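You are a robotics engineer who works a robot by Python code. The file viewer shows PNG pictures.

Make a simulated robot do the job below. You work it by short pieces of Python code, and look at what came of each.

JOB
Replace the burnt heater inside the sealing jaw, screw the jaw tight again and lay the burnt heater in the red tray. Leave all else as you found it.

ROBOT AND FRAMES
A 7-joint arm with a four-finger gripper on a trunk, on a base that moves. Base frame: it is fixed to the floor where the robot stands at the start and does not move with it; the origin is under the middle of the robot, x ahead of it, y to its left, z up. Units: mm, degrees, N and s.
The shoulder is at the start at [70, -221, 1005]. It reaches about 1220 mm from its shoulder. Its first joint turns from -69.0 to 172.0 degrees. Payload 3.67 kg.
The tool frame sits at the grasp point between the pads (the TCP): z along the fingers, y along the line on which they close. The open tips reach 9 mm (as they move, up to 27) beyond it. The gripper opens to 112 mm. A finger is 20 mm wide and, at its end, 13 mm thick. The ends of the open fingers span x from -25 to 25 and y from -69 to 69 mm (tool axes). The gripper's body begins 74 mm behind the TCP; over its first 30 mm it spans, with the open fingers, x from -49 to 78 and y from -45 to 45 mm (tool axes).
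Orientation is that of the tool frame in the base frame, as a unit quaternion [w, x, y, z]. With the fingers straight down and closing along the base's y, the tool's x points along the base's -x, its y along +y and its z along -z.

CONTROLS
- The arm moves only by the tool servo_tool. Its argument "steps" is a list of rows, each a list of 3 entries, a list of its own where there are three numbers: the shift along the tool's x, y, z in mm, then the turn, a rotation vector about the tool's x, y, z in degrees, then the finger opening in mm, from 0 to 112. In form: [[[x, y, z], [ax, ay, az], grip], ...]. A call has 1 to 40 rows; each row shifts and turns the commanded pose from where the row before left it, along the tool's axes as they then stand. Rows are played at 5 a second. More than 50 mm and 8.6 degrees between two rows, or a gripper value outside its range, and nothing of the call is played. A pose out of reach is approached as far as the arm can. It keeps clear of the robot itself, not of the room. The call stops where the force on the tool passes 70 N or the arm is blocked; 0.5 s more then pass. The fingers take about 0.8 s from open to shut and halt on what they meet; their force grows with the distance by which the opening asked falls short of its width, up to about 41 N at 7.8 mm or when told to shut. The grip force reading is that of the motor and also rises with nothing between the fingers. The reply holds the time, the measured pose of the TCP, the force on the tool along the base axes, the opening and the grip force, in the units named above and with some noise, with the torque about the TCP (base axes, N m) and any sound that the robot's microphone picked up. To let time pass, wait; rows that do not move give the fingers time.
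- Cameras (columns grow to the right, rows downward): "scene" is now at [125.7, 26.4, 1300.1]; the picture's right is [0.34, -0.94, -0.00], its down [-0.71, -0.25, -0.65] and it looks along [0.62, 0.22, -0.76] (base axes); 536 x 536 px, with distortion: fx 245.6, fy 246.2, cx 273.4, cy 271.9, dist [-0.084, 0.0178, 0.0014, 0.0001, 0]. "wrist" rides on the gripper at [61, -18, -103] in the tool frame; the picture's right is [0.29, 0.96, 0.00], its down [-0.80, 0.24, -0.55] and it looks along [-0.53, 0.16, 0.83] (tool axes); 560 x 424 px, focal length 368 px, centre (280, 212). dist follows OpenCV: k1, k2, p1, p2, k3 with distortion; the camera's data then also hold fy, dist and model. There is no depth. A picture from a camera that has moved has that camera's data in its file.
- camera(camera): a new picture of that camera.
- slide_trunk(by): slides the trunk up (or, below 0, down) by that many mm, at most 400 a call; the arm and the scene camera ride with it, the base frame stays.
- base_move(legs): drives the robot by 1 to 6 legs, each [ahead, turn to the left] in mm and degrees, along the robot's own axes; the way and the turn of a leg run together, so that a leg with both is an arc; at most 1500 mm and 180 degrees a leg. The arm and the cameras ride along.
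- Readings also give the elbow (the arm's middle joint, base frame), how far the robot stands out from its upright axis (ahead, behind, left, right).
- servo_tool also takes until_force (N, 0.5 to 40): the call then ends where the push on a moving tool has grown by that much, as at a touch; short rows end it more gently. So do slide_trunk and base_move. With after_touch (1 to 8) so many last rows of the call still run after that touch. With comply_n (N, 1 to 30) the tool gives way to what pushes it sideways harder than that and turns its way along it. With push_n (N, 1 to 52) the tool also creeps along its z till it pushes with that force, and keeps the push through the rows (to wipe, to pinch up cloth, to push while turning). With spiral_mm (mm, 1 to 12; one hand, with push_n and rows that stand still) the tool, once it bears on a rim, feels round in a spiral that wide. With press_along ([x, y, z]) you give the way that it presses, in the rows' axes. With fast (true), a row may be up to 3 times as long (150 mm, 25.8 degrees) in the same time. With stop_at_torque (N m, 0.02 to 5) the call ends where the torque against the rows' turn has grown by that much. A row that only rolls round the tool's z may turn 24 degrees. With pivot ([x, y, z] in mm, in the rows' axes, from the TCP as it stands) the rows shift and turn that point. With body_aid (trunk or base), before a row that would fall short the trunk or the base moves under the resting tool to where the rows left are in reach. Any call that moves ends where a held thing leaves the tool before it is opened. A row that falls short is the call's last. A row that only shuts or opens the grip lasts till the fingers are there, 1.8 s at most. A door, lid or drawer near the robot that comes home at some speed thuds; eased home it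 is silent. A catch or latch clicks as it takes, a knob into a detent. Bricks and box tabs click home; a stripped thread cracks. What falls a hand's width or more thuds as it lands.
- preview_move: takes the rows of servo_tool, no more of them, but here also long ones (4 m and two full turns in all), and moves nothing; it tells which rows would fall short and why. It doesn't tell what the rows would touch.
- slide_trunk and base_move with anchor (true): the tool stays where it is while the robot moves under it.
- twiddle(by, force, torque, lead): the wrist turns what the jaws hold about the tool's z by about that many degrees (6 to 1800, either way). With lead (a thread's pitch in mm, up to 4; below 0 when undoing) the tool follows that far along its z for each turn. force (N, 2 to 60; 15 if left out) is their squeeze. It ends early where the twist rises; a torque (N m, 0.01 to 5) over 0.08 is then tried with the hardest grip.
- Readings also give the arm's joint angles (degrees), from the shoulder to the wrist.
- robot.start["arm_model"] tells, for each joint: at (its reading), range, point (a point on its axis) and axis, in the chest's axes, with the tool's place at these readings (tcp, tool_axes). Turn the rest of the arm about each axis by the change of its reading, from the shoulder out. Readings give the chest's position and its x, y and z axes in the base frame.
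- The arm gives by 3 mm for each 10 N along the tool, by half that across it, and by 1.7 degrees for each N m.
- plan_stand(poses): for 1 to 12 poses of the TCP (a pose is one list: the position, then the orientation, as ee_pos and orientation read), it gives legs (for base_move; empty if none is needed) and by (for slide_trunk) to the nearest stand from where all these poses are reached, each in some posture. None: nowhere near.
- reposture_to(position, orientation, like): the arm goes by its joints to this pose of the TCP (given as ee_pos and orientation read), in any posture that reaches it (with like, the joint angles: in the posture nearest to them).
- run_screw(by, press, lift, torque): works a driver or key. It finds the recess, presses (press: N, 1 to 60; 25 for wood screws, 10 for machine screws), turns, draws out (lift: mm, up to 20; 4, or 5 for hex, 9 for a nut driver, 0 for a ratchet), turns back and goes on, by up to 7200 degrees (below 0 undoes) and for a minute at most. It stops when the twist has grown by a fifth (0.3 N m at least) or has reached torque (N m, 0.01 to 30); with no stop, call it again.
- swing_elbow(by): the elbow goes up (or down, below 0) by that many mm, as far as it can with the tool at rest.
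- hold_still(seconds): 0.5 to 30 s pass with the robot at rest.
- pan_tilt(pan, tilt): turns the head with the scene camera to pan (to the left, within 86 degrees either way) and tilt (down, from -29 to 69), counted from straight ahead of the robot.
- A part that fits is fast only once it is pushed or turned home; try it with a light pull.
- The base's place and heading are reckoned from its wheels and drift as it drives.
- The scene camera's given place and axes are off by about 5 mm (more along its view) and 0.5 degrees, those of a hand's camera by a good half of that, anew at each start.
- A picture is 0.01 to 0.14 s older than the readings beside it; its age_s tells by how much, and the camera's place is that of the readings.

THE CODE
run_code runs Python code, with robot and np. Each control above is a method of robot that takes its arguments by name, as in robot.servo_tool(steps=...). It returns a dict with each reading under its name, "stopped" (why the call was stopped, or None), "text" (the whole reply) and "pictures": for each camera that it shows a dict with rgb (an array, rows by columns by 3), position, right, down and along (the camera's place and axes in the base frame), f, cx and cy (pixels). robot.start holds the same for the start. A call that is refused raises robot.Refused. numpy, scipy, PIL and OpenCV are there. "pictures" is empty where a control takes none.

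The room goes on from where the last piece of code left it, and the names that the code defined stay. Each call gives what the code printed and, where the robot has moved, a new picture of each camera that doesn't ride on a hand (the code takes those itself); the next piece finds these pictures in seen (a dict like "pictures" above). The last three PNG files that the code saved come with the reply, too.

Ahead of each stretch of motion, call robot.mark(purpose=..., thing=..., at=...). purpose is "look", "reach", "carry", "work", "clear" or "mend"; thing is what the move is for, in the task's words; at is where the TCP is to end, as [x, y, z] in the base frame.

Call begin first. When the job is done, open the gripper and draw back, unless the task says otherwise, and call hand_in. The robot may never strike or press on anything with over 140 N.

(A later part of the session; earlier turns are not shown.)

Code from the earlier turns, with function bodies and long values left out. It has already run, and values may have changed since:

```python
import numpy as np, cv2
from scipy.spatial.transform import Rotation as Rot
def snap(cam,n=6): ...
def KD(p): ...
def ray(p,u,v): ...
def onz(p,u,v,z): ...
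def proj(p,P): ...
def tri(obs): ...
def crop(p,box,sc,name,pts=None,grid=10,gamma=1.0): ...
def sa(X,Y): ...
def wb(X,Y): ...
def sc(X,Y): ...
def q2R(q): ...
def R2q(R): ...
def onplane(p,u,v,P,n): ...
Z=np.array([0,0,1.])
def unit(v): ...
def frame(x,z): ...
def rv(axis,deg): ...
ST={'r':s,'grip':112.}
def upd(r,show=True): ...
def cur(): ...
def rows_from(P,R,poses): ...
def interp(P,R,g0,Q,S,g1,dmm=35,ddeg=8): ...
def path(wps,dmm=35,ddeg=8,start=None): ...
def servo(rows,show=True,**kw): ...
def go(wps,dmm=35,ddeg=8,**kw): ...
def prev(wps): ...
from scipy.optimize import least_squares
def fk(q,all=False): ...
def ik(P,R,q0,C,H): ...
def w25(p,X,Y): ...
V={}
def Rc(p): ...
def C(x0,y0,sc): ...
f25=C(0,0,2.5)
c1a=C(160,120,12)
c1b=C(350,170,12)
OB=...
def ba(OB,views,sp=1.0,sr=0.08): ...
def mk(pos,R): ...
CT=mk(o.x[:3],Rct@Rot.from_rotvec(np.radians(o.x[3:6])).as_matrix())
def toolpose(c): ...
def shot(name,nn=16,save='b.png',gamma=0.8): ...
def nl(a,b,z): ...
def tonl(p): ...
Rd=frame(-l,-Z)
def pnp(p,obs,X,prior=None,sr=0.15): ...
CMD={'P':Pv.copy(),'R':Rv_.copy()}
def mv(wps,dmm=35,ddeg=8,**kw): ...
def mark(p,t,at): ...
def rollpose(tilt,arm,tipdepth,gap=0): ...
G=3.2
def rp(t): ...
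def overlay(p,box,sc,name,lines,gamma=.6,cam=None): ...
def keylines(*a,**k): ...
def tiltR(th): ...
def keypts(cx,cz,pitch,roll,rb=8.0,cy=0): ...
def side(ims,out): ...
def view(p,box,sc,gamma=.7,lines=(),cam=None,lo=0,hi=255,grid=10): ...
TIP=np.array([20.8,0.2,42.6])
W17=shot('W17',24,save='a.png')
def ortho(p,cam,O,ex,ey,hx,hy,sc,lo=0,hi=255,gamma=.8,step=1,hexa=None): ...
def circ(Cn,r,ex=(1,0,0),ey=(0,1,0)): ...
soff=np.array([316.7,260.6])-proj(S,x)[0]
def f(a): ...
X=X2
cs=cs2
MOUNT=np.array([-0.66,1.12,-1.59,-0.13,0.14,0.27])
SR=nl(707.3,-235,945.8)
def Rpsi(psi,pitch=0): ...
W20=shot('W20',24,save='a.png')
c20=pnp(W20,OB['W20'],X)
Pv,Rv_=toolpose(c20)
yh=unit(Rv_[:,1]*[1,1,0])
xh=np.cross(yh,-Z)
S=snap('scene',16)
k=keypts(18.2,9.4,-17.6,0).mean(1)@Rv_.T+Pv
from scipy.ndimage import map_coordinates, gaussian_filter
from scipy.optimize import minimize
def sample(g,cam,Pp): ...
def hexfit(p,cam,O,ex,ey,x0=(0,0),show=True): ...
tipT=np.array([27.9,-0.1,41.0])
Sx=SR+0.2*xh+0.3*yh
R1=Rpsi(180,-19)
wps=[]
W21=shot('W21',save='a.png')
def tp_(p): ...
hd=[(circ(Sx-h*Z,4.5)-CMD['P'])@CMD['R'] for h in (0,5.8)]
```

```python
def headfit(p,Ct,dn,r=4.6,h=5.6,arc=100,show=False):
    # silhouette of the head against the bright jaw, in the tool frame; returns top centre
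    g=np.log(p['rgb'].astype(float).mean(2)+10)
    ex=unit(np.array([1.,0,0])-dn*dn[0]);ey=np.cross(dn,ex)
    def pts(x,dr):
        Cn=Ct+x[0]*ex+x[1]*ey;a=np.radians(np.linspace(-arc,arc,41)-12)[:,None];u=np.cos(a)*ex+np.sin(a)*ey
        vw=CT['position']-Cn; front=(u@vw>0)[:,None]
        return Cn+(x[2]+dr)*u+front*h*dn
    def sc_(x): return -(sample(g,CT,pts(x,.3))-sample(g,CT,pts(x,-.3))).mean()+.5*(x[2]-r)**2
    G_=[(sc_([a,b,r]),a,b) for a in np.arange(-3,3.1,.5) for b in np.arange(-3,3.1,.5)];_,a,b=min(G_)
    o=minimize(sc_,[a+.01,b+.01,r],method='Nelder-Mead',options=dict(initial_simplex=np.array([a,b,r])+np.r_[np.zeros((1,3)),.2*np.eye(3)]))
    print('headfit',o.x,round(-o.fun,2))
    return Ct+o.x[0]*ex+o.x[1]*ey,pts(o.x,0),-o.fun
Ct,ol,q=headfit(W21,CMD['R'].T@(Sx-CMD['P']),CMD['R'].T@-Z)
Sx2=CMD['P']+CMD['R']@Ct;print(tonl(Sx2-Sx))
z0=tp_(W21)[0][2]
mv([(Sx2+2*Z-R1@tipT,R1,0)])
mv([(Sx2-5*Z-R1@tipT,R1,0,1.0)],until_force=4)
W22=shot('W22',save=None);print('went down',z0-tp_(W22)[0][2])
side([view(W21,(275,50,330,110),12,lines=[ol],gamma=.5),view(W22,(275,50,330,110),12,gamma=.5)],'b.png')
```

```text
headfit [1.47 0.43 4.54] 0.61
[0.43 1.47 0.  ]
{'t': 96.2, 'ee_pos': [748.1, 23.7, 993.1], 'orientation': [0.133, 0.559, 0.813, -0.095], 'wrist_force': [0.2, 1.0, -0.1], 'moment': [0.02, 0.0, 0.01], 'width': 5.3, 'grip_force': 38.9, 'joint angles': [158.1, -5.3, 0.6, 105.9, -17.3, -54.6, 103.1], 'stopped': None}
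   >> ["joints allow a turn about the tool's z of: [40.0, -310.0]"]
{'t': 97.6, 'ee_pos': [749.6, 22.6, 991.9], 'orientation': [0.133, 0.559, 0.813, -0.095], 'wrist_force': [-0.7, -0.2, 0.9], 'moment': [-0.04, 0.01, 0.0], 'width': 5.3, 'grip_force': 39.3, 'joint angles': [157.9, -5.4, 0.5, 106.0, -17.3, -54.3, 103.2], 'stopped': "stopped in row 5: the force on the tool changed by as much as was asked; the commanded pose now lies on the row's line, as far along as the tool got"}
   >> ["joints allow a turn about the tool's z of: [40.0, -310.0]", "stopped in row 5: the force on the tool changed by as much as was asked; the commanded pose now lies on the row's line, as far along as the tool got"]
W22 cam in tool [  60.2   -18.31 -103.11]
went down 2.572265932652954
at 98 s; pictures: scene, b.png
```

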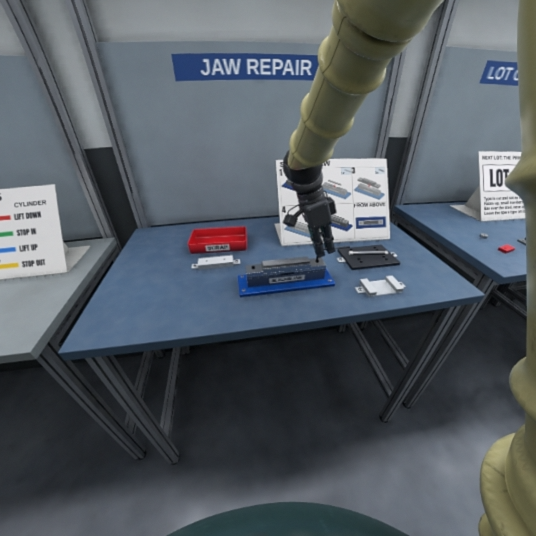

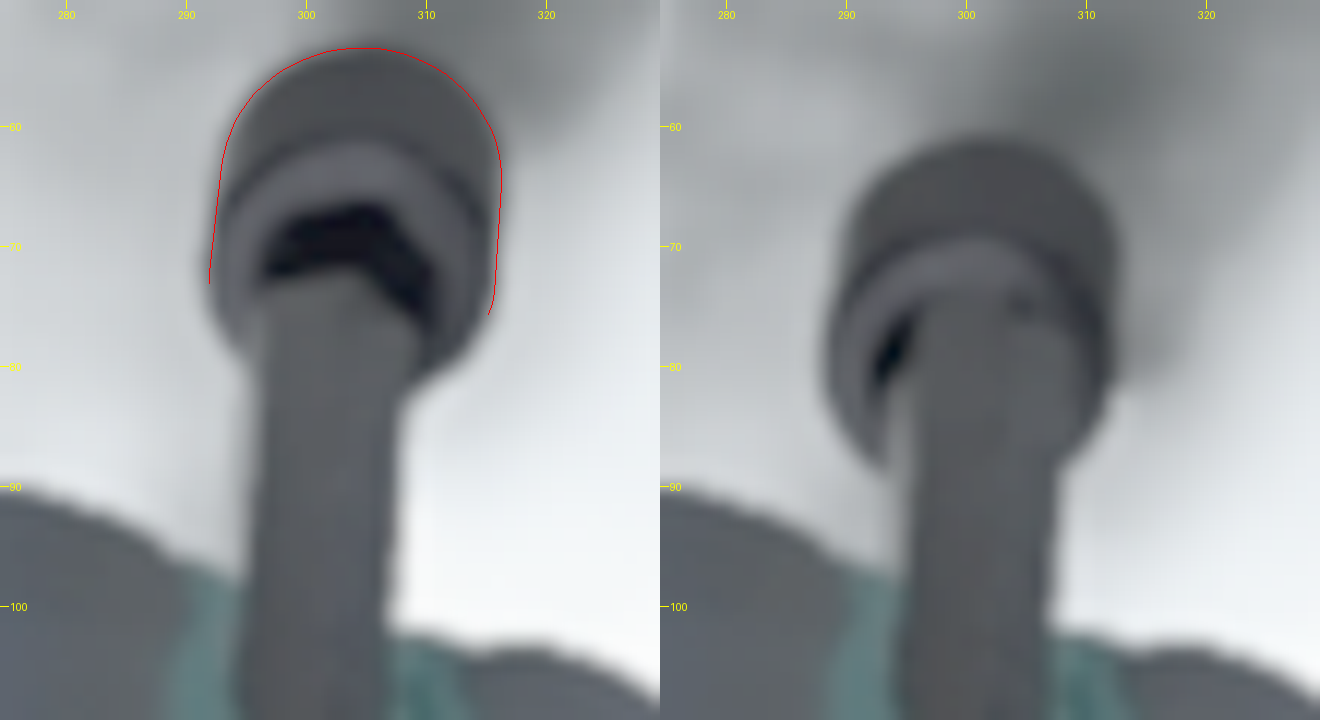

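```python
tipT=np.array([28.3,0.05,41.0]);dn=R1.T@-Z
Ct,ol,q=headfit(W22,tipT,dn)
d=Ct-tipT;z0=tp_(W22)[0][2]
rows=[[list(d-.3*dn),[0,0,0],0]]+[[list(.8*dn),[0,0,0],0]]*7
servo([[[float(v) for v in r_[0]],r_[1],0] for r_ in rows],until_force=6)
W23=shot('W23',save=None);print('went down',z0-tp_(W23)[0][2])
view(W23,(275,50,330,110),12,gamma=.5).save('b.png')
```

```text
headfit [-0.96 -0.31  4.58] 0.59
{'t': 100.1, 'ee_pos': [749.9, 22.5, 988.7], 'orientation': [0.132, 0.559, 0.813, -0.095], 'wrist_force': [-0.3, -0.4, 1.3], 'moment': [-0.01, 0.04, 0.0], 'width': 5.3, 'grip_force': 38.8, 'joint angles': [157.7, -5.4, 0.4, 106.2, -17.2, -53.9, 103.1], 'stopped': "stopped in row 8: the force on the tool changed by as much as was asked; the commanded pose now lies on the row's line, as far along as the tool got"}
   >> ["joints allow a turn about the tool's z of: [40.0, -310.0]", "stopped in row 8: the force on the tool changed by as much as was asked; the commanded pose now lies on the row's line, as far along as the tool got"]
W23 cam in tool [  59.02  -20.32 -101.89]
went down 3.984617077689677
at 100 s; pictures: scene, b.png
```

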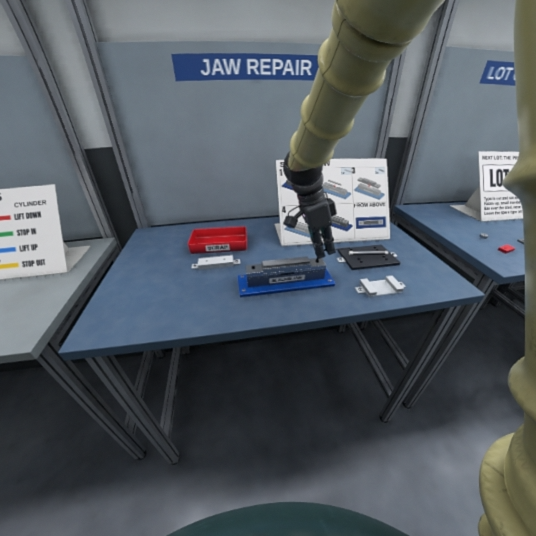

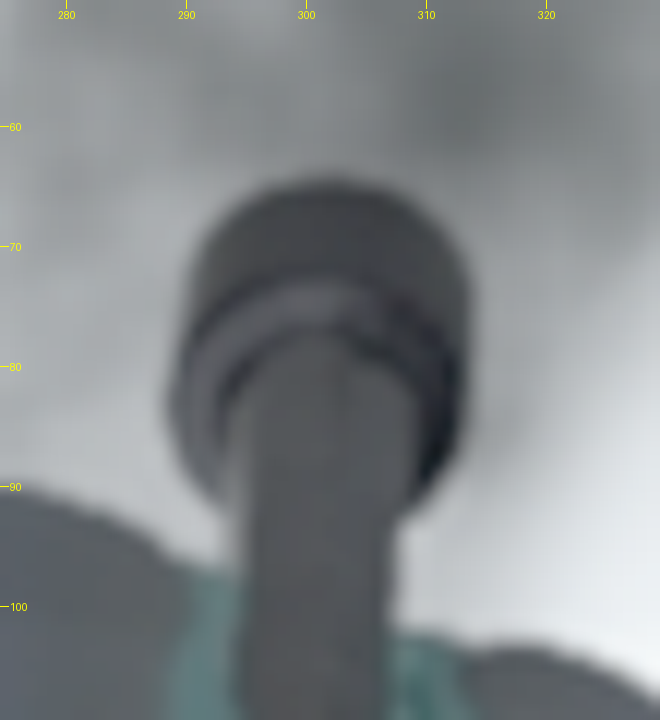

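```python
CMD['P'],CMD['R']=SR-4*Z-R1@tipT,R1
Tb=SR-4*Z
mark('mend','hex key',Tb-Rpsi(180)@TIP)
servo([[[0,0,0],[0,0,0],G]])
wps=[]
for t in np.arange(1,9)/8:
    R=Rpsi(180,-19+25*t);u=max(0,(25*t-6)/19);wps.append((Tb-R@(tipT*(1-u)+TIP*u),R,G))
mv(wps)
W24=shot('W24',save=None)
kl=keylines(21,9.5,0.5,0)
side([view(W24,(270,65,330,135),12,gamma=.5,lines=kl),view(W24,(210,265,270,335),12,lines=kl)],'b.png')
```

```text
{'t': 100.4, 'ee_pos': [749.9, 22.6, 988.7], 'orientation': [0.132, 0.559, 0.813, -0.096], 'wrist_force': [-0.5, -2.4, 0.8], 'moment': [-0.06, 0.02, 0.01], 'width': 5.3, 'grip_force': 15.1, 'joint angles': [157.7, -5.5, 0.4, 106.1, -17.2, -54.0, 103.1], 'stopped': None}
   >> ['mean force: [0.01, -1.11, 0.8]', "joints allow a turn about the tool's z of: [40.0, -310.0]"]
{'t': 102.4, 'ee_pos': [753.4, 10.0, 979.4], 'orientation': [-0.045, 0.567, 0.822, 0.028], 'wrist_force': [1.0, -4.9, -0.1], 'moment': [-0.17, -0.02, 0.04], 'width': 5.3, 'grip_force': 14.1, 'joint angles': [157.9, 13.3, 4.0, 106.1, -9.7, -52.8, 95.1], 'stopped': None}
   >> ["joints allow a turn about the tool's z of: [110.0, -310.0]"]
W24 cam in tool [  60.65  -18.27 -103.88]
at 102 s; pictures: scene, b.png
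```

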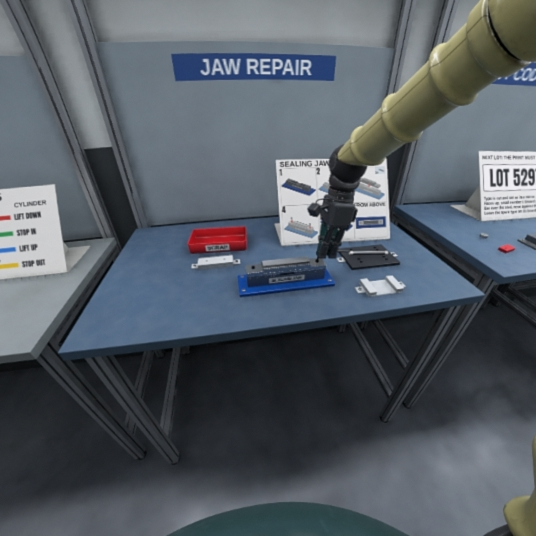

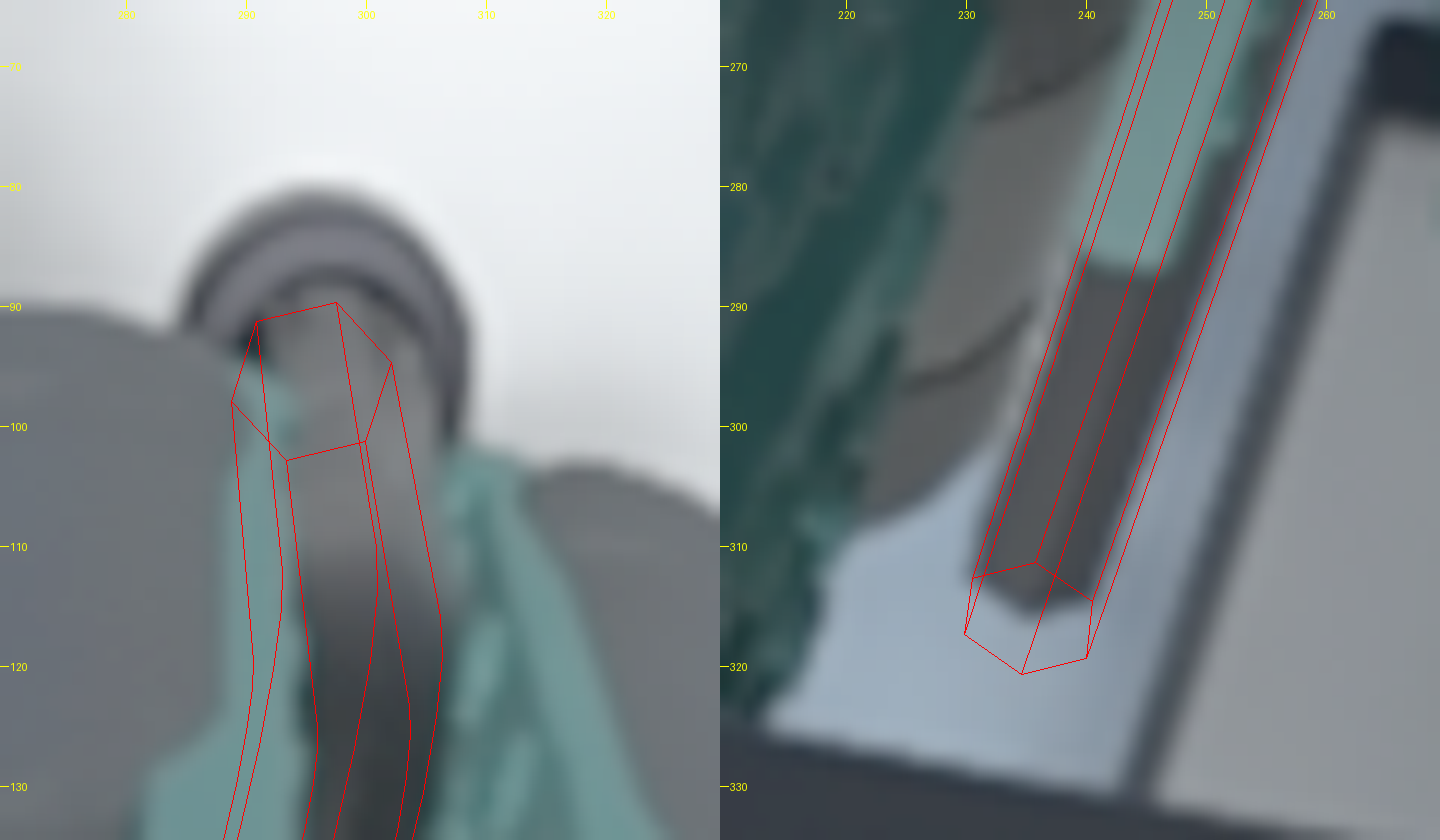

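```python
mv([(Tb-Rpsi(180,8.3)@TIP,Rpsi(180,8.3),G),(Tb-Rpsi(180,8.3)@TIP,Rpsi(180,8.3),G),(Tb-Rpsi(180,4)@TIP,Rpsi(180,4),0),(Tb-Rpsi(180)@TIP,Rpsi(180),0)])
W25=shot('W25',save=None)
side([view(W25,(270,65,330,135),12,gamma=.5,lines=kl),view(W25,(210,265,270,335),12,lines=kl)],'b.png')
def tq(r):
    F=np.array(r.get('mean force',r['wrist_force']));R=q2R(r['orientation']);M=np.array(r['moment'])-np.cross(R@TIP/1000,F);return R.T@F,R.T@M
def tippose(p=None):
    p=p or robot.camera(camera='wrist')['pictures']['wrist'];P,R=tp_(p);w=Rd.T@R
    return tonl(P+R@TIP),np.degrees(np.arctan2(w[1,0],w[0,0])),np.degrees(tonl(R[:,2])[:2])
print(tq(ST['r']),tippose(W25),tonl(tp_(W23)[0]+tp_(W23)[1]@tipT))
```

```text
{'t': 103.7, 'ee_pos': [752.2, 14.1, 982.4], 'orientation': [-0.002, 0.567, 0.824, -0.002], 'wrist_force': [-1.3, -1.8, 0.6], 'moment': [-0.03, 0.04, 0.0], 'width': 5.3, 'grip_force': 39.7, 'joint angles': [158.1, 8.4, 3.0, 106.1, -11.2, -53.0, 96.7], 'stopped': None}
   >> ["joints allow a turn about the tool's z of: [100.0, -310.0]"]
W25 cam in tool [  60.21  -17.19 -103.34]
(array([-1.22, -1.86, -0.59]), array([-0.03,  0.03,  0.04])) (array([ 708.44, -235.72,  942.22]), np.float64(179.92659822865824), array([-0.07, -0.08])) [ 705.83 -234.71  941.91]
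at 104 s; pictures: scene, b.png
```

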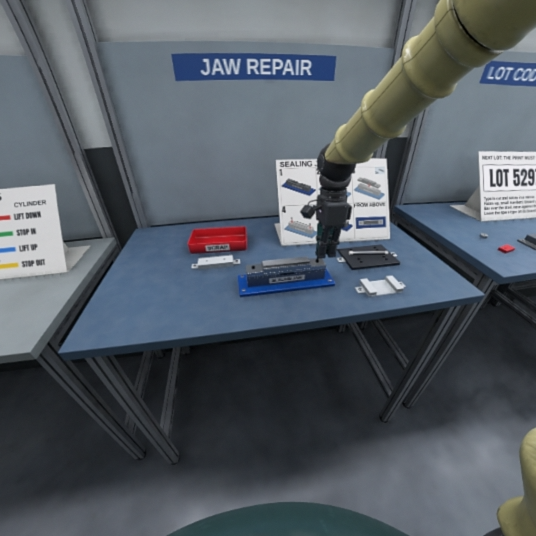

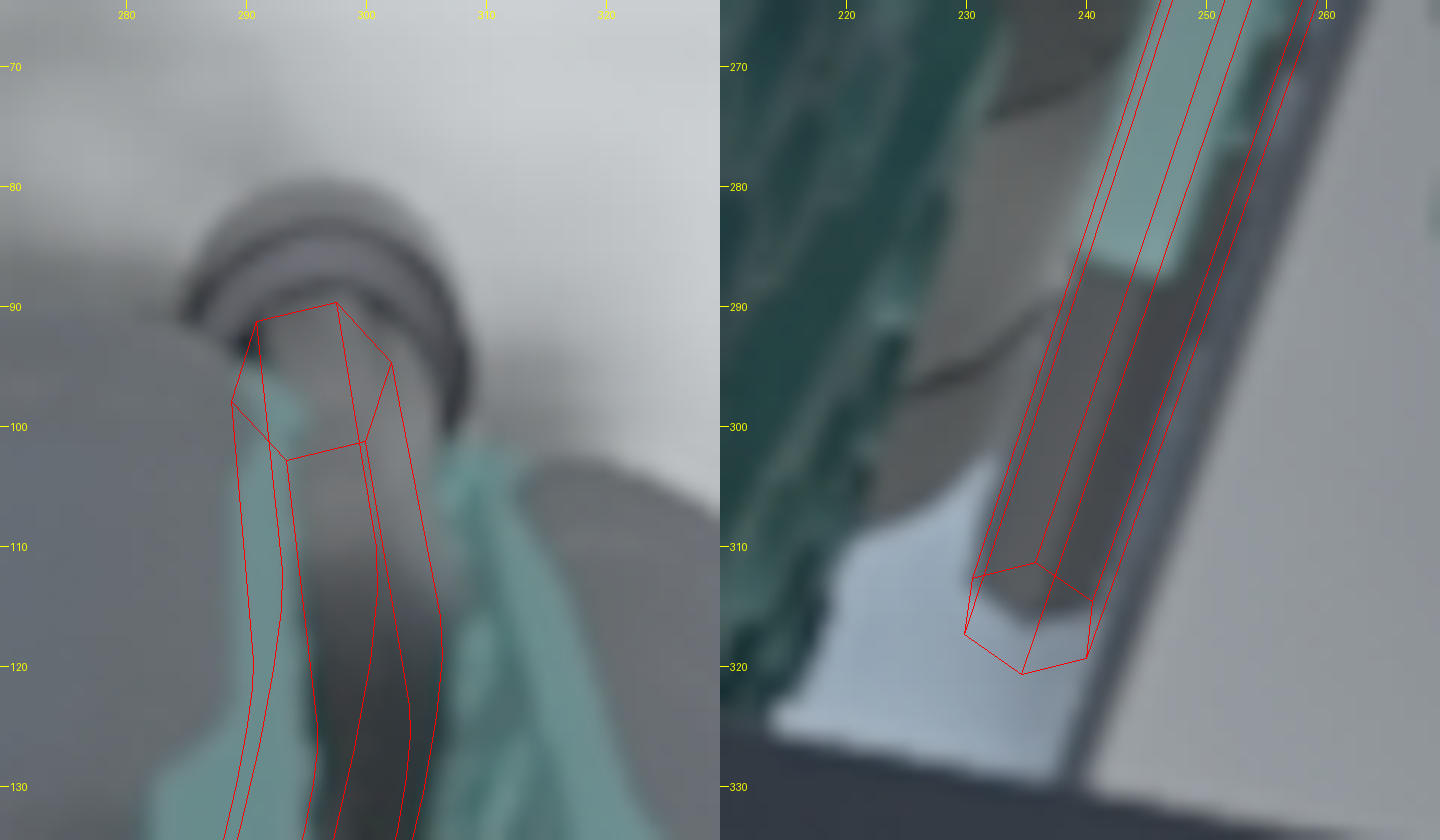

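```python
Ct,ol,q=headfit(W25,np.array([21.5,0,38.5]),np.array([0,0,1.]),arc=70)
TIP=np.array([21.9,0.15,42.4])
def turn(deg,step,dz=0,show=False,tail=0,**kw):
    N=int(np.ceil(abs(deg)/step));rows=[[[0,0,dz/N],[0,0,deg/N],0]]*N+[[[0,0,0],[0,0,0],0]]*tail
    r=servo(rows,show=show,pivot=[float(x) for x in TIP],**kw);F,M=tq(r);t=tippose()
    known=('t:','ee_pos','orientation','wrist_force','moment','width','grip_force','joint','elbow','trunk travel','robot x','stands out','chest','head pan','mean force')
    print('t',r['t'],'F',F,'M',M,'tip',t[0],'psi %.1f'%t[1],t[2],'w',r['width'],'j7',r['joint angles'][6],[x for x in r['text'].split('\n') if not x.startswith(known)]);return r,F,M
mark('work','right screw of the sealing jaw',Tb-Rpsi(120)@TIP)
pk=0
for i in range(8):
    r,F,M=turn(-6,6,dz=.6 if i==0 else 0,stop_at_torque=1.5)
    pk=max(pk,abs(M[2]))
    if r['stopped'] or abs(M[2])>2 or r['width']>6.5 or (pk>.4 and abs(M[2])<.6*pk): break
W26=shot('W26',save=None)
side([view(W26,(270,65,330,135),12,gamma=.5,lines=kl),view(W26,(210,265,270,335),12,lines=kl)],'b.png')
```

```text
headfit [ 0.53 -0.24  4.6 ] 0.44
t 104.2 F [-1.46  0.03 -3.01] M [-0.02  0.01  0.06] tip [ 706.71 -234.25  942.75] psi 174.4 [-0.07  0.34] w 5.3 j7 92.6 []
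t 104.9 F [-4.48 -1.16 -1.26] M [ 0.   -0.12  0.37] tip [ 705.99 -234.46  942.33] psi 168.8 [ 0.05 -0.35] w 5.3 j7 89.4 []
t 105.5 F [-5.06 -0.7  -3.1 ] M [-0.02 -0.12  0.31] tip [ 706.75 -233.86  942.93] psi 162.5 [ 0.06 -0.03] w 5.3 j7 84.9 []
t 106.0 F [-3.42 -2.23 -2.79] M [ 0.   -0.13  0.27] tip [ 708.1  -234.21  942.88] psi 156.4 [0.23 0.09] w 5.3 j7 80.3 []
t 106.4 F [-1.84 -0.05 -2.  ] M [ 0.09 -0.07  0.18] tip [ 705.62 -235.02  942.26] psi 150.2 [0.19 0.07] w 5.3 j7 75.6 []
t 107.2 F [-2.95 -2.14 -3.  ] M [-0.02 -0.11  0.12] tip [ 706.87 -233.85  943.29] psi 144.5 [-0.18 -0.01] w 5.3 j7 71.1 []
t 107.7 F [-0.33 -1.52 -1.8 ] M [ 0.11 -0.06  0.05] tip [ 706.62 -234.32  941.87] psi 138.4 [0.03 0.09] w 5.3 j7 67.3 []
t 108.3 F [-2.28 -3.39 -3.02] M [-0.04 -0.06  0.04] tip [ 706.49 -234.67  942.35] psi 132.1 [0.2  0.35] w 5.3 j7 62.5 []
W26 cam in tool [  60.54  -19.58 -103.11]
at 108 s; pictures: scene, b.png
```

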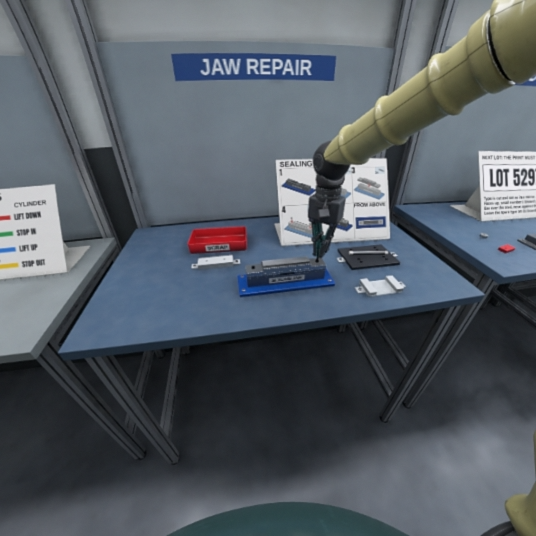

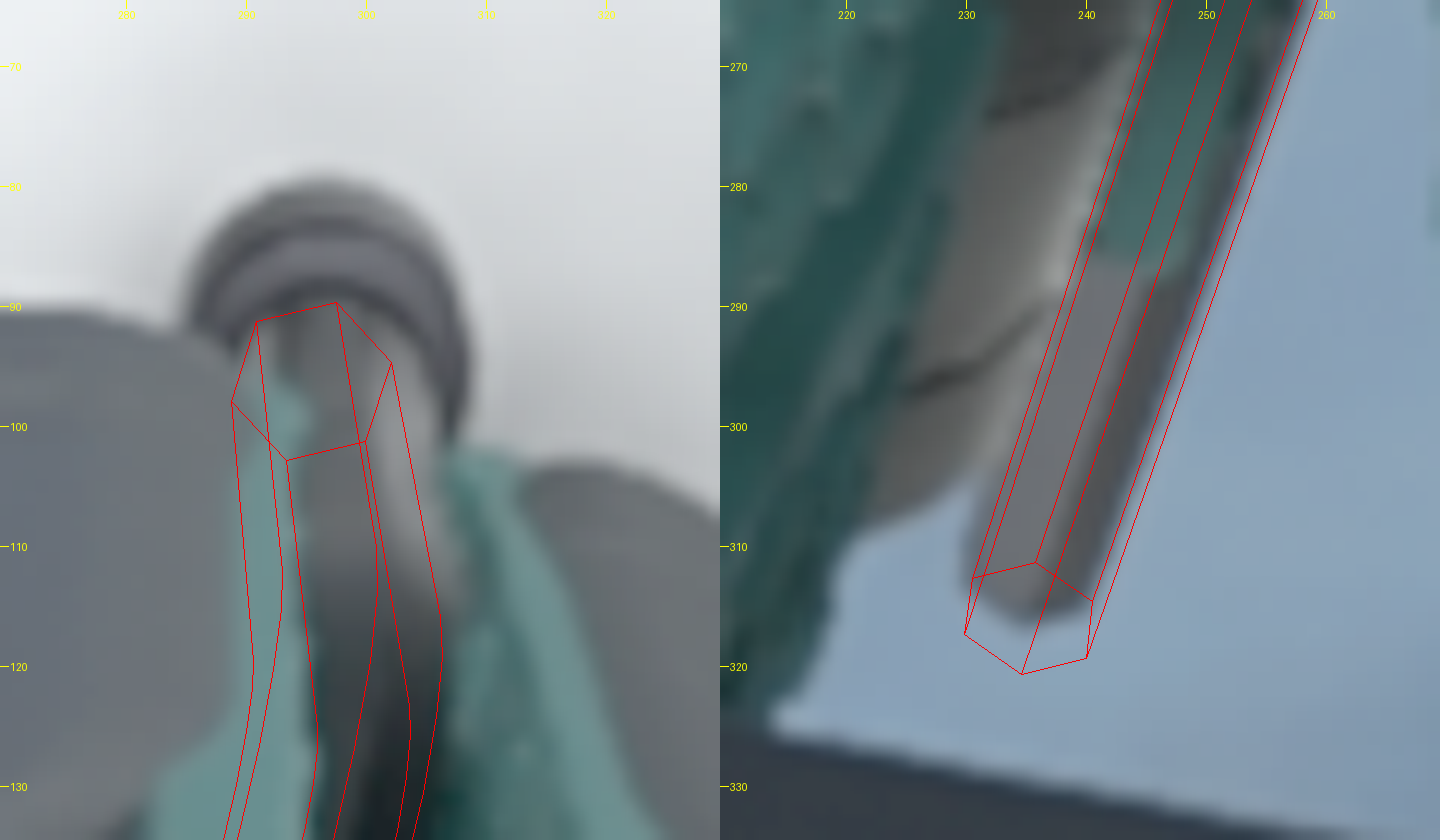

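```python
mark('work','right screw of the sealing jaw',Tb-Rpsi(-108)@TIP)
try:
    r,F,M=turn(-240,20,dz=-.9)
except robot.Refused as e:
    print(e); r,F,M=turn(-240,16,dz=-.9,fast=True)
print(r['joint angles'])
W27=shot('W27',save='a.png')
side([view(W27,(270,65,330,135),12,gamma=.5,lines=kl),view(W27,(210,265,270,335),12,lines=kl)],'b.png')
```

```text
row 1 steps farther than a row can; nothing moved
t 111.9 F [-2.15 -0.07 -1.18] M [-0.09  0.03  0.03] tip [ 707.97 -234.34  944.11] psi -108.1 [-0.39 -0.23] w 5.3 j7 -147.4 []
[134.3, 48.4, 56.1, 109.1, -62.7, -83.5, -147.4]
W27 cam in tool [  61.86  -17.5  -103.72]
at 112 s; pictures: scene, a.png, b.png
```

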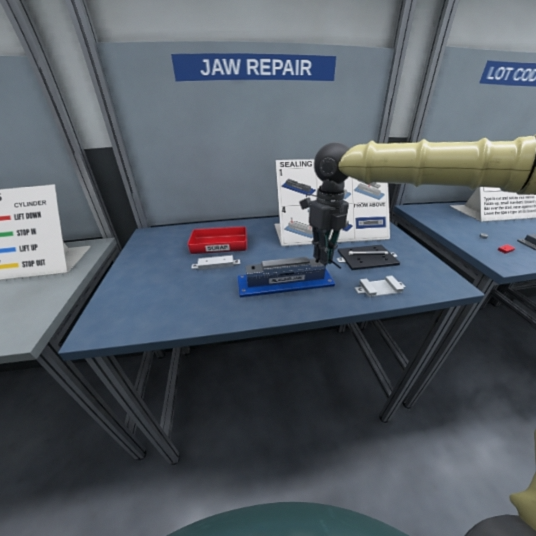

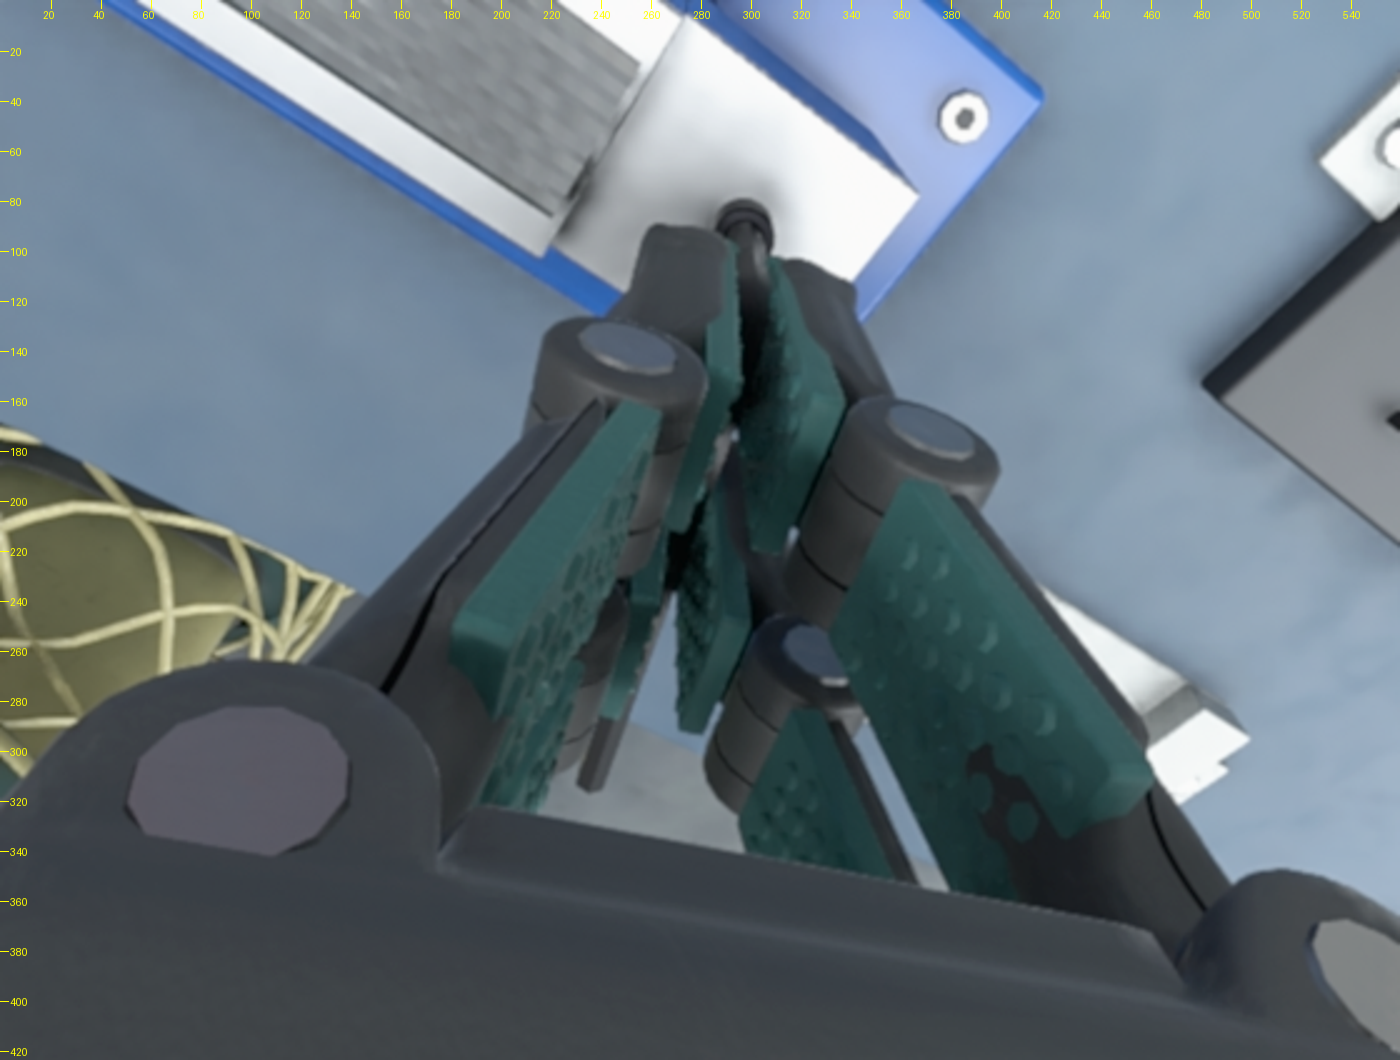

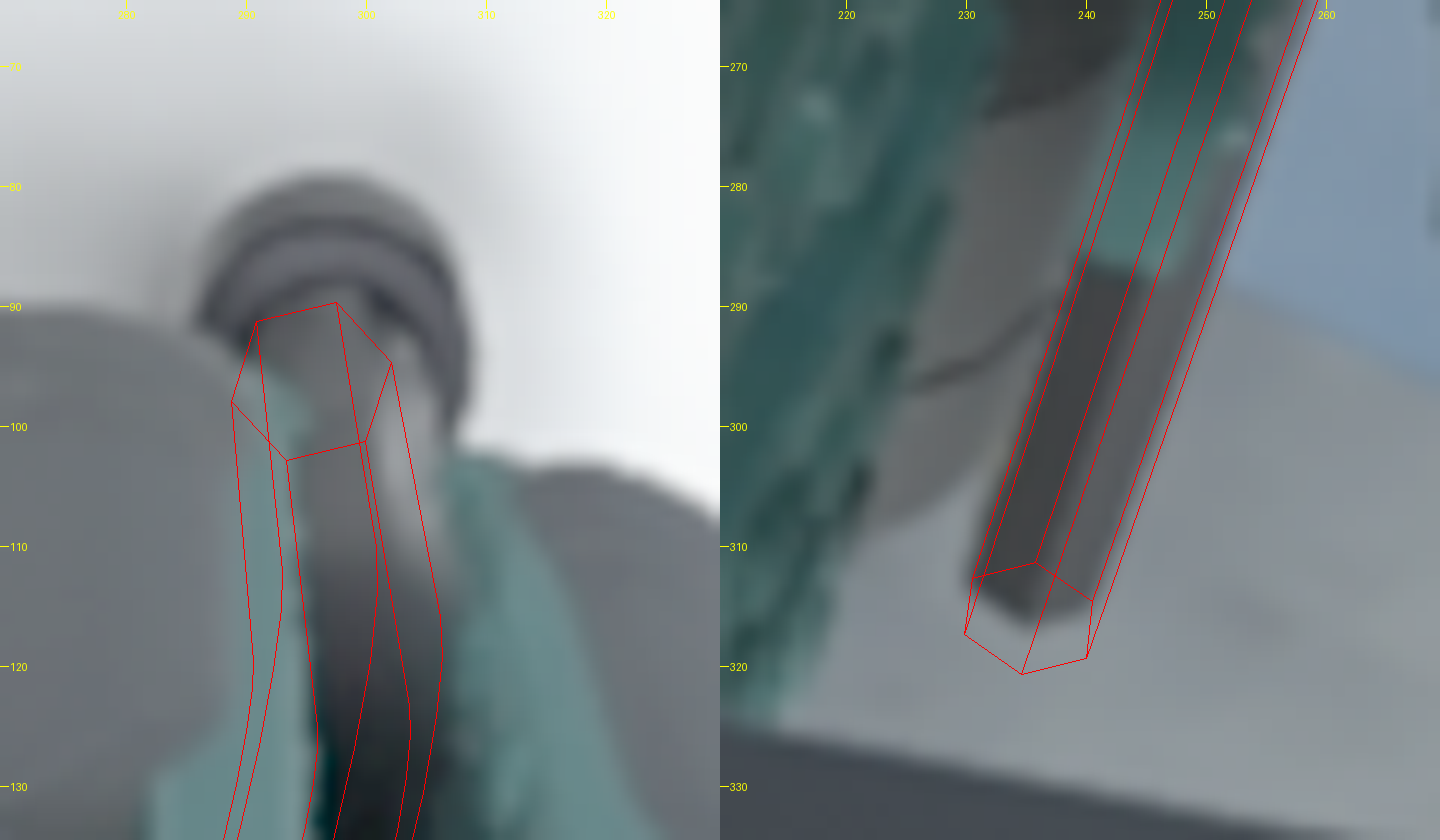

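```python
PV=[float(x) for x in TIP]
def rep(r,tag=''):
    F,M=tq(r);t=tippose()
    known=('t:','ee_pos','orientation','wrist_force','moment','width','grip_force','joint','elbow','trunk travel','robot x','stands out','chest','head pan','mean force')
    print(tag,'t',r['t'],'F',F,'M',M,'tip',t[0],'eez %.1f'%(r['ee_pos'][2]-TIP[2]),'psi %.1f'%t[1],'w',r['width'],'j',np.round(r['joint angles']).astype(int),[x for x in r['text'].split('\n') if not x.startswith(known)]);return F,M
Z0=[[0,0,0],[0,0,0],0]
def swing(deg,lift=6):
    N=int(np.ceil(abs(deg)/24))
    r=servo([[[0,0,-lift/2],[0,0,0],0]]*2+[Z0]+[[[0,0,0],[0,0,deg/N],0]]*N,show=False,pivot=PV,fast=True);rep(r,'swing');return r
def aim(hz=2):
    p=snap('wrist',6);p['cx'],p['cy']=279.5,211.5
    Ct,ol,q=headfit(p,np.array([22.0,-0.1,TIP[2]+hz]),np.array([0,0,1.]),arc=75);V['aim']=p
    return Ct[:2]-[22.0,-0.1],ol,q
H={'z':0.3,'turned':288-7}
swing(307)
d,ol,q=aim();A1=V['aim']
r=servo([[[float(d[0])*.7,float(d[1])*.7,1],[0,0,0],0]]+[[[0,0,1.7],[0,0,0],0]]*3,show=False);F,M=rep(r,'seat')
W28=shot('W28',8,save=None)
side([view(A1,(270,65,330,135),12,gamma=.5,lines=[ol]),view(W28,(270,65,330,135),12,gamma=.5)],'b.png')
```

```text
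swing t 116.2 F [-0.24  1.19 -0.  ] M [ 0.08 -0.01 -0.05] tip [ 708.62 -232.51  949.56] eez 946.5 psi -161.0 w 5.3 j [159   5   0 107  -6 -52 111] []
headfit [-2.78  1.16  4.63] 0.4
seat t 117.4 F [ 0.25 -3.9  -0.68] M [-0.06 -0.   -0.  ] tip [ 707.82 -235.12  943.88] eez 940.8 psi -161.3 w 5.3 j [159   5   0 107  -6 -52 111] []
W28 cam in tool [  59.85  -16.91 -104.13]
at 117 s; pictures: scene, b.png
```

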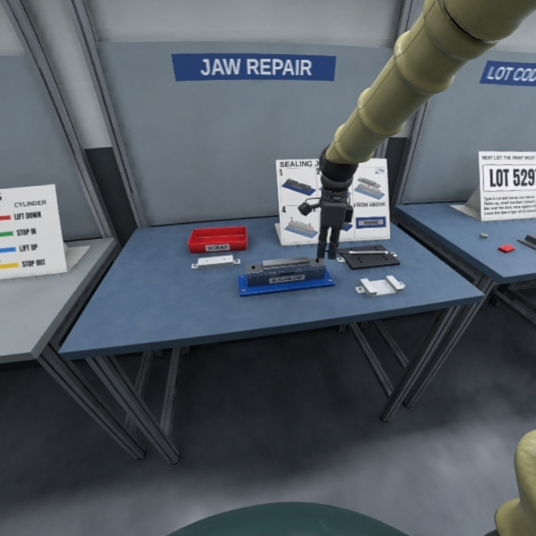

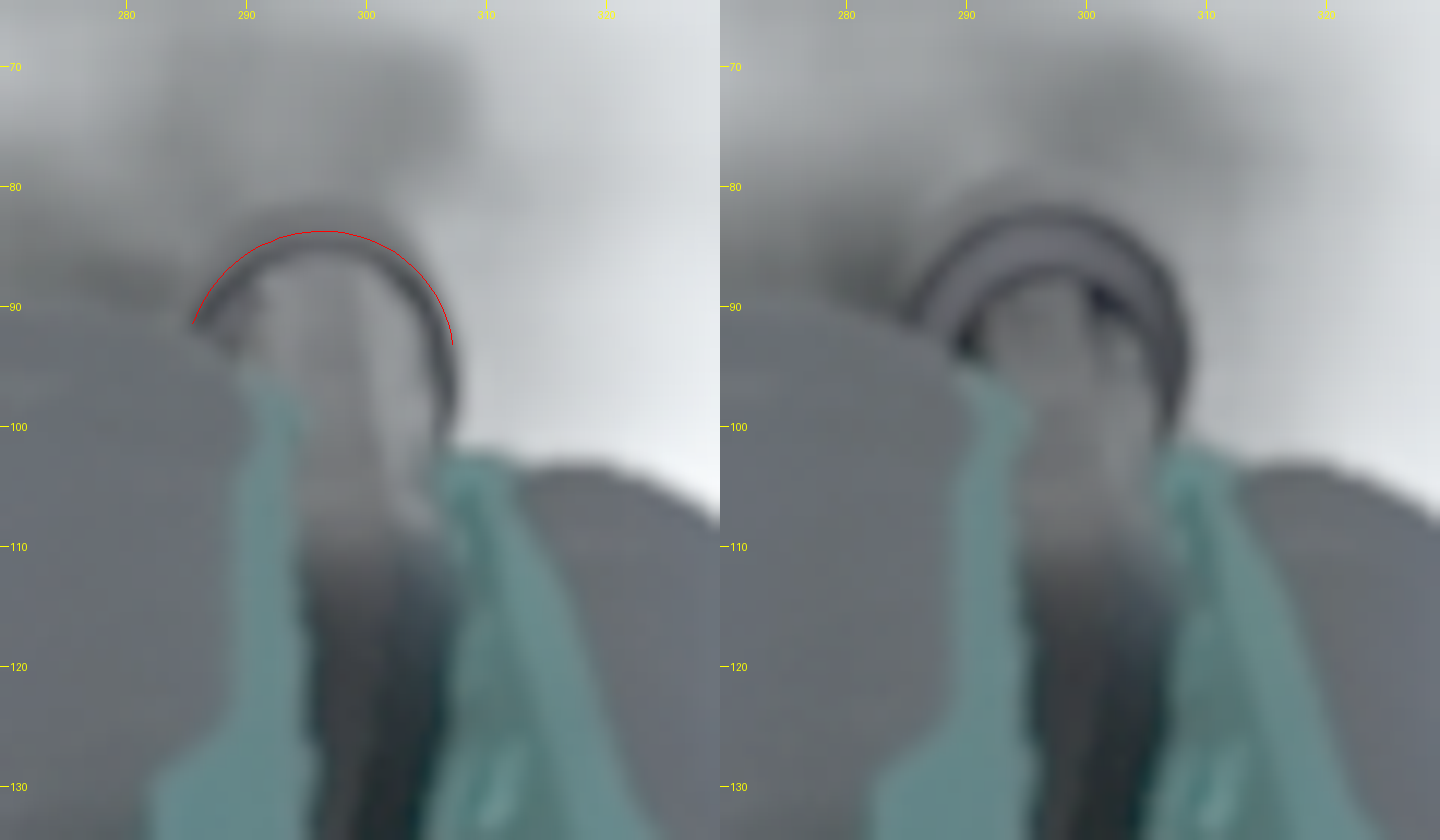

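```python
TIP=np.array([22.3,0.25,42.4]);PV=[float(x) for x in TIP]
def rimfit(p,Ct,arc=85):
    g=np.log(p['rgb'].astype(float).mean(2)+10);a=np.radians(np.linspace(-arc+15,arc,41))[:,None];u=np.cos(a)*[1,0,0]+np.sin(a)*[0,1,0]
    pts=lambda x,r:Ct+np.r_[x[0],x[1],0]+r*u
    sc_=lambda x:-(0.7*sample(g,CT,pts(x,4.95))+0.3*sample(g,CT,pts(x,3.7))-sample(g,CT,pts(x,4.3))).mean()
    _,a_,b_=min((sc_([i,j]),i,j) for i in np.arange(-3,3.1,.25) for j in np.arange(-3,3.1,.25))
    o=minimize(sc_,[a_,b_],method='Nelder-Mead',options=dict(initial_simplex=np.array([a_,b_])+np.r_[np.zeros((1,2)),.15*np.eye(2)]))
    return o.x,pts(o.x,4.3),-o.fun
for p,z in [(W25,38.4),(W26,38.4),(W27,38.4),(W28,38.4),(A1,44.4)]: print(rimfit(p,np.array([22,0,z]))[::2])
def stroke(deg,dz,dxy=(0,0),step=20,**kw):
    N=int(np.ceil(abs(deg)/step));rows=[[[0,0,dz/N],[0,0,deg/N],0] for i in range(N)];rows[0][0][0]=float(dxy[0]);rows[0][0][1]=float(dxy[1])
    r=servo(rows,show=False,pivot=PV,fast=True,**kw);H['z']-=dz;return rep(r,'stroke z=%.2f'%H['z'])
def seat(dz=6,dxy=(0,0)):
    r=servo([[[float(dxy[0]),float(dxy[1]),dz-5.1],[0,0,0],0]]+[[[0,0,1.7],[0,0,0],0]]*3,show=False);H['z']-=dz-6;return rep(r,'seat z=%.2f'%H['z'])
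ims=[];dxy=(0,-0.5)
for i in range(3):
    F,M=stroke(-307,-0.83,dxy);H['turned']+=300
    if ST['r']['stopped'] or np.abs(F).max()>10: break
    swing(307);p=snap('wrist',6);print('   rim',rimfit(p,np.array([22,0,44.4]))[::2]);ims.append(view(p,(275,70,320,115),9,gamma=.5))
    F,M=seat()
    if F[2]<-8: break
    dxy=np.where(abs(F[:2])>1.5,F[:2]/10,0)
side(ims,'b.png');print(H)
```

```text
(array([ 0.42, -0.32]), np.float64(0.41488476714641653))
(array([ 1.22, -0.75]), np.float64(0.42507065405349087))
(array([ 0.62, -0.24]), np.float64(0.4187988359937771))
(array([ 0.74, -0.41]), np.float64(0.4421967384515407))
(array([-1.6 ,  0.38]), np.float64(0.4403421355836443))
stroke z=1.13 t 121.0 F [-3.87  1.75 -0.49] M [0.01 0.03 0.  ] tip [ 709.01 -234.22  945.1 ] eez 943.7 psi -108.2 w 5.3 j [ 134   49   57  109  -63  -84 -147] []
swing t 124.6 F [-0.39 -0.31  0.2 ] M [-0.01  0.05 -0.  ] tip [ 709.41 -235.64  949.38] eez 948.6 psi -160.7 w 5.3 j [159   5   0 107  -6 -53 112] []
   rim (array([ 0.25, -0.78]), np.float64(0.4269367206989887))
seat z=1.13 t 125.8 F [-1.56 -1.26 -0.8 ] M [-0.01  0.07  0.04] tip [ 707.84 -233.9   944.23] eez 943.2 psi -161.1 w 5.3 j [159   6   0 107  -7 -52 112] []
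stroke z=1.96 t 129.6 F [-2.48 -4.87 -0.45] M [-0.08 -0.05  0.04] tip [ 708.92 -233.99  945.98] eez 945.1 psi -108.4 w 5.3 j [ 133   49   58  109  -63  -84 -148] []
swing t 133.2 F [ 0.82 -0.58 -0.4 ] M [-0.05 -0.01  0.02] tip [ 707.31 -235.67  951.7 ] eez 948.7 psi -160.6 w 5.3 j [160   6   1 107  -8 -53 113] []
   rim (array([-0.84,  0.01]), np.float64(0.4381026393895507))
seat z=1.96 t 134.4 F [-1.89 -0.36 -0.  ] M [-0.03  0.01  0.02] tip [ 708.86 -235.11  945.68] eez 942.8 psi -161.0 w 5.3 j [159   6   1 107  -8 -52 113] []
stroke z=2.79 t 138.1 F [ 0.13  0.61 -3.1 ] M [ 0.01 -0.04  0.04] tip [ 709.31 -235.39  949.46] eez 947.5 psi -108.1 w 5.3 j [ 133   49   58  109  -63  -85 -147] []
swing t 141.8 F [-0.28 -0.51 -0.5 ] M [0.02 0.05 0.01] tip [ 707.53 -234.81  953.45] eez 951.3 psi -160.5 w 5.3 j [160   7   2 107  -8 -53 114] []
   rim (array([ 0.78, -0.17]), np.float64(0.44375787209362066))
seat z=2.79 t 142.8 F [ 0.01 -0.3   0.7 ] M [0.01 0.05 0.01] tip [ 707.93 -234.48  947.93] eez 945.6 psi -160.8 w 5.3 j [159   7   2 107  -8 -53 114] []
{'z': 2.79, 'turned': 1181}
at 143 s; pictures: scene, b.png
```

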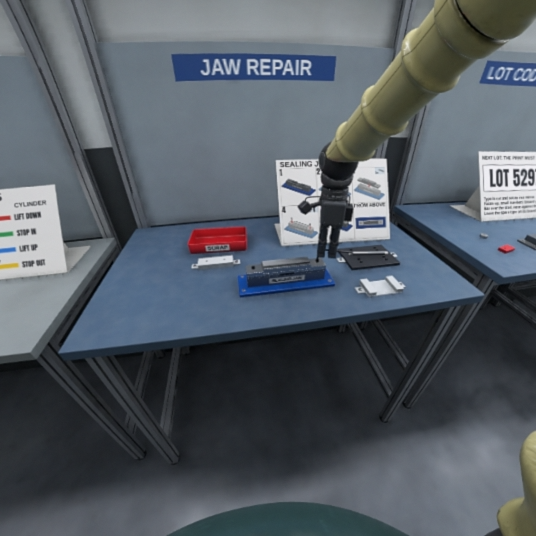

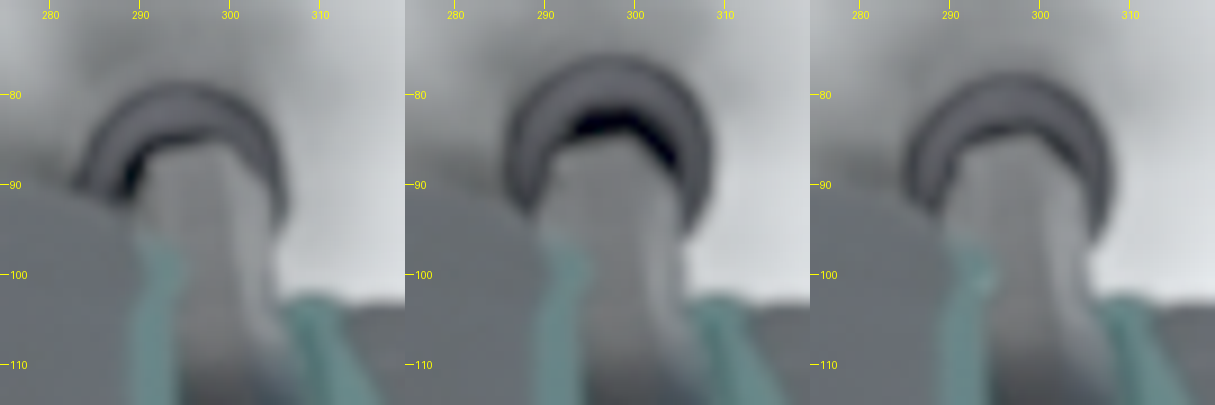

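```python
for k in ['jNL','jFL','jnl']: print(k,tonl(onz(cs['W1'],*OB['W1'][k],939.9)))
print('jfl',tonl(onz(cs['W1'],*c1b(128,612),939.9)),'sL',tonl(onz(cs['W1'],*c1b(483,496),942.9)),'sR',tonl(onz(cs['W1'],*c1a(414,476),942.9)),'bsNL',tonl(onz(cs['W1'],*OB['W1']['bsNL'],895.5)))
def cam0(p):
    c=dict(p);c['cx'],c['cy']=279.5,211.5;c['position']=p['position']+Rc(p)@MOUNT[:3];c['right'],c['down'],c['along']=(Rc(p)@Rot.from_rotvec(np.radians(MOUNT[3:])).as_matrix()).T;return c
def pj(c,Pp):
    Q=(np.array(Pp)-c['position'])@Rc(c);return np.stack([c['cx']+c['f']*Q[...,0]/Q[...,2],c['cy']+c['f']*Q[...,1]/Q[...,2]],-1)
MASK=np.ones((424,560),np.uint8)
cv2.fillPoly(MASK,[np.array([(0,305),(40,268),(115,255),(205,160),(215,125),(248,115),(256,85),(282,82),(290,72),(310,76),(314,96),(346,107),(360,153),(402,172),(405,210),(468,300),(480,340),(559,350),(559,423),(0,423)])],0)
def edgefit(p,edges,mask=MASK,c=None,sr=.2,rng=(7,3,2),show=False):
    c0_=c or cam0(p);g=p['rgb'].astype(float)
    def cam(x):
        c=dict(c0_);c['position']=c0_['position']+x[:3];c['right'],c['down'],c['along']=(Rot.from_rotvec(np.radians(x[3:])).as_matrix()@Rc(c0_)).T;return c
    x=np.zeros(6)
    for R_ in rng:
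        c=cam(x);Ps=[];Ns=[];Us=[];Es=[]
        for ei,(A_,B_) in enumerate(edges):
            m=max(4,int(np.linalg.norm(B_-A_)/1.5));Pp=A_+(B_-A_)*((np.arange(m)+.5)/m)[1:-1,None]
            uv=pj(c,Pp);d=pj(c,Pp+unit(B_-A_)*.1)-uv;d/=np.linalg.norm(d,axis=1)[:,None];nn=d[:,::-1]*[1,-1]
            for P_,u,n_ in zip(Pp,uv,nn):
                if not(4<u[0]<555 and 4<u[1]<419) or (mask is not None and not mask[int(u[1]),int(u[0])]): continue
                ts=np.arange(-R_-1,R_+1.01,.25);q=u+ts[:,None]*n_
                pr=np.array([map_coordinates(g[...,k],[q[:,1],q[:,0]],order=3,prefilter=False,mode='nearest') for k in range(3)])
                gr=np.linalg.norm(pr[:,8:]-pr[:,:-8],axis=0);i=gr.argmax()
                if gr[i]<20 or i in (0,len(gr)-1): continue
                t=ts[i+4]+.25*.5*(gr[i-1]-gr[i+1])/(gr[i-1]-2*gr[i]+gr[i+1]);Ps.append(P_);Ns.append(n_);Us.append(u+t*n_);Es.append(ei)
        Ps,Ns,Us,Es=map(np.array,(Ps,Ns,Us,Es))
        f=lambda x:np.r_[((pj(cam(x),Ps)-Us)*Ns).sum(1)/.8,x[:3]/2,x[3:]/sr]
        o=least_squares(f,x,loss='cauchy');x=o.x
    if show: print('edgefit',x,len(Ps),{int(e):(int((Es==e).sum()),round(float(np.median(o.fun[:-6][Es==e]))*.8,2)) for e in set(Es)})
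    return cam(x)
ze=939.9;zs=947.6;nN,nF=687.2,727.3;lR,lr=-255.1,-210.4
ER=[(nl(nN,lR,ze),nl(nF,lR,ze)),(nl(nF,lR,ze),nl(nF,lr,ze)),(nl(nN,lR,ze),nl(nN,lr-2,ze)),(nl(nN,lr,zs),nl(nN,-120,zs))]
def tipz(p,E=None):
    c=edgefit(p,E or ER,show=True);P,R=toolpose(c);t=tonl(P+R@TIP);print('   tip by edges',t);return t
tipz(W27)
F,M=stroke(-307,-0.2);H['turned']+=300
p=snap('wrist',8);tipz(p)
view(p,(0,0,560,424),2,lines=[np.array(e) for e in ER],cam=edgefit(p,ER),grid=20).save('a.png')
```

```text
jNL [686.84 -33.71 939.9 ]
jFL [727.37 -33.45 939.9 ]
jnl [687.01 -79.63 939.9 ]
jfl [727.04 -74.2  939.9 ] sL [707.37 -53.95 942.9 ] sR [ 707.7  -234.97  942.9 ] bsNL [675.36 -21.62 895.5 ]
edgefit [-0.21 -0.32  1.07 -0.03  0.01 -0.18] 80 {0: (8, -0.02), 1: (27, -0.0), 2: (6, 0.02), 3: (39, 0.0)}
   tip by edges [ 707.94 -234.5   945.2 ]
stroke z=2.99 t 146.5 F [-1.54 -0.5  -1.8 ] M [ 0.01  0.09 -0.02] tip [ 708.73 -235.75  948.8 ] eez 945.9 psi -108.2 w 5.3 j [ 133   49   58  109  -64  -85 -147] []
edgefit [-1.33  0.57  1.49 -0.    0.03 -0.08] 81 {0: (9, 0.02), 1: (27, -0.05), 2: (7, 0.03), 3: (38, -0.01)}
   tip by edges [ 707.58 -234.67  950.3 ]
at 146 s; pictures: scene, a.png
```

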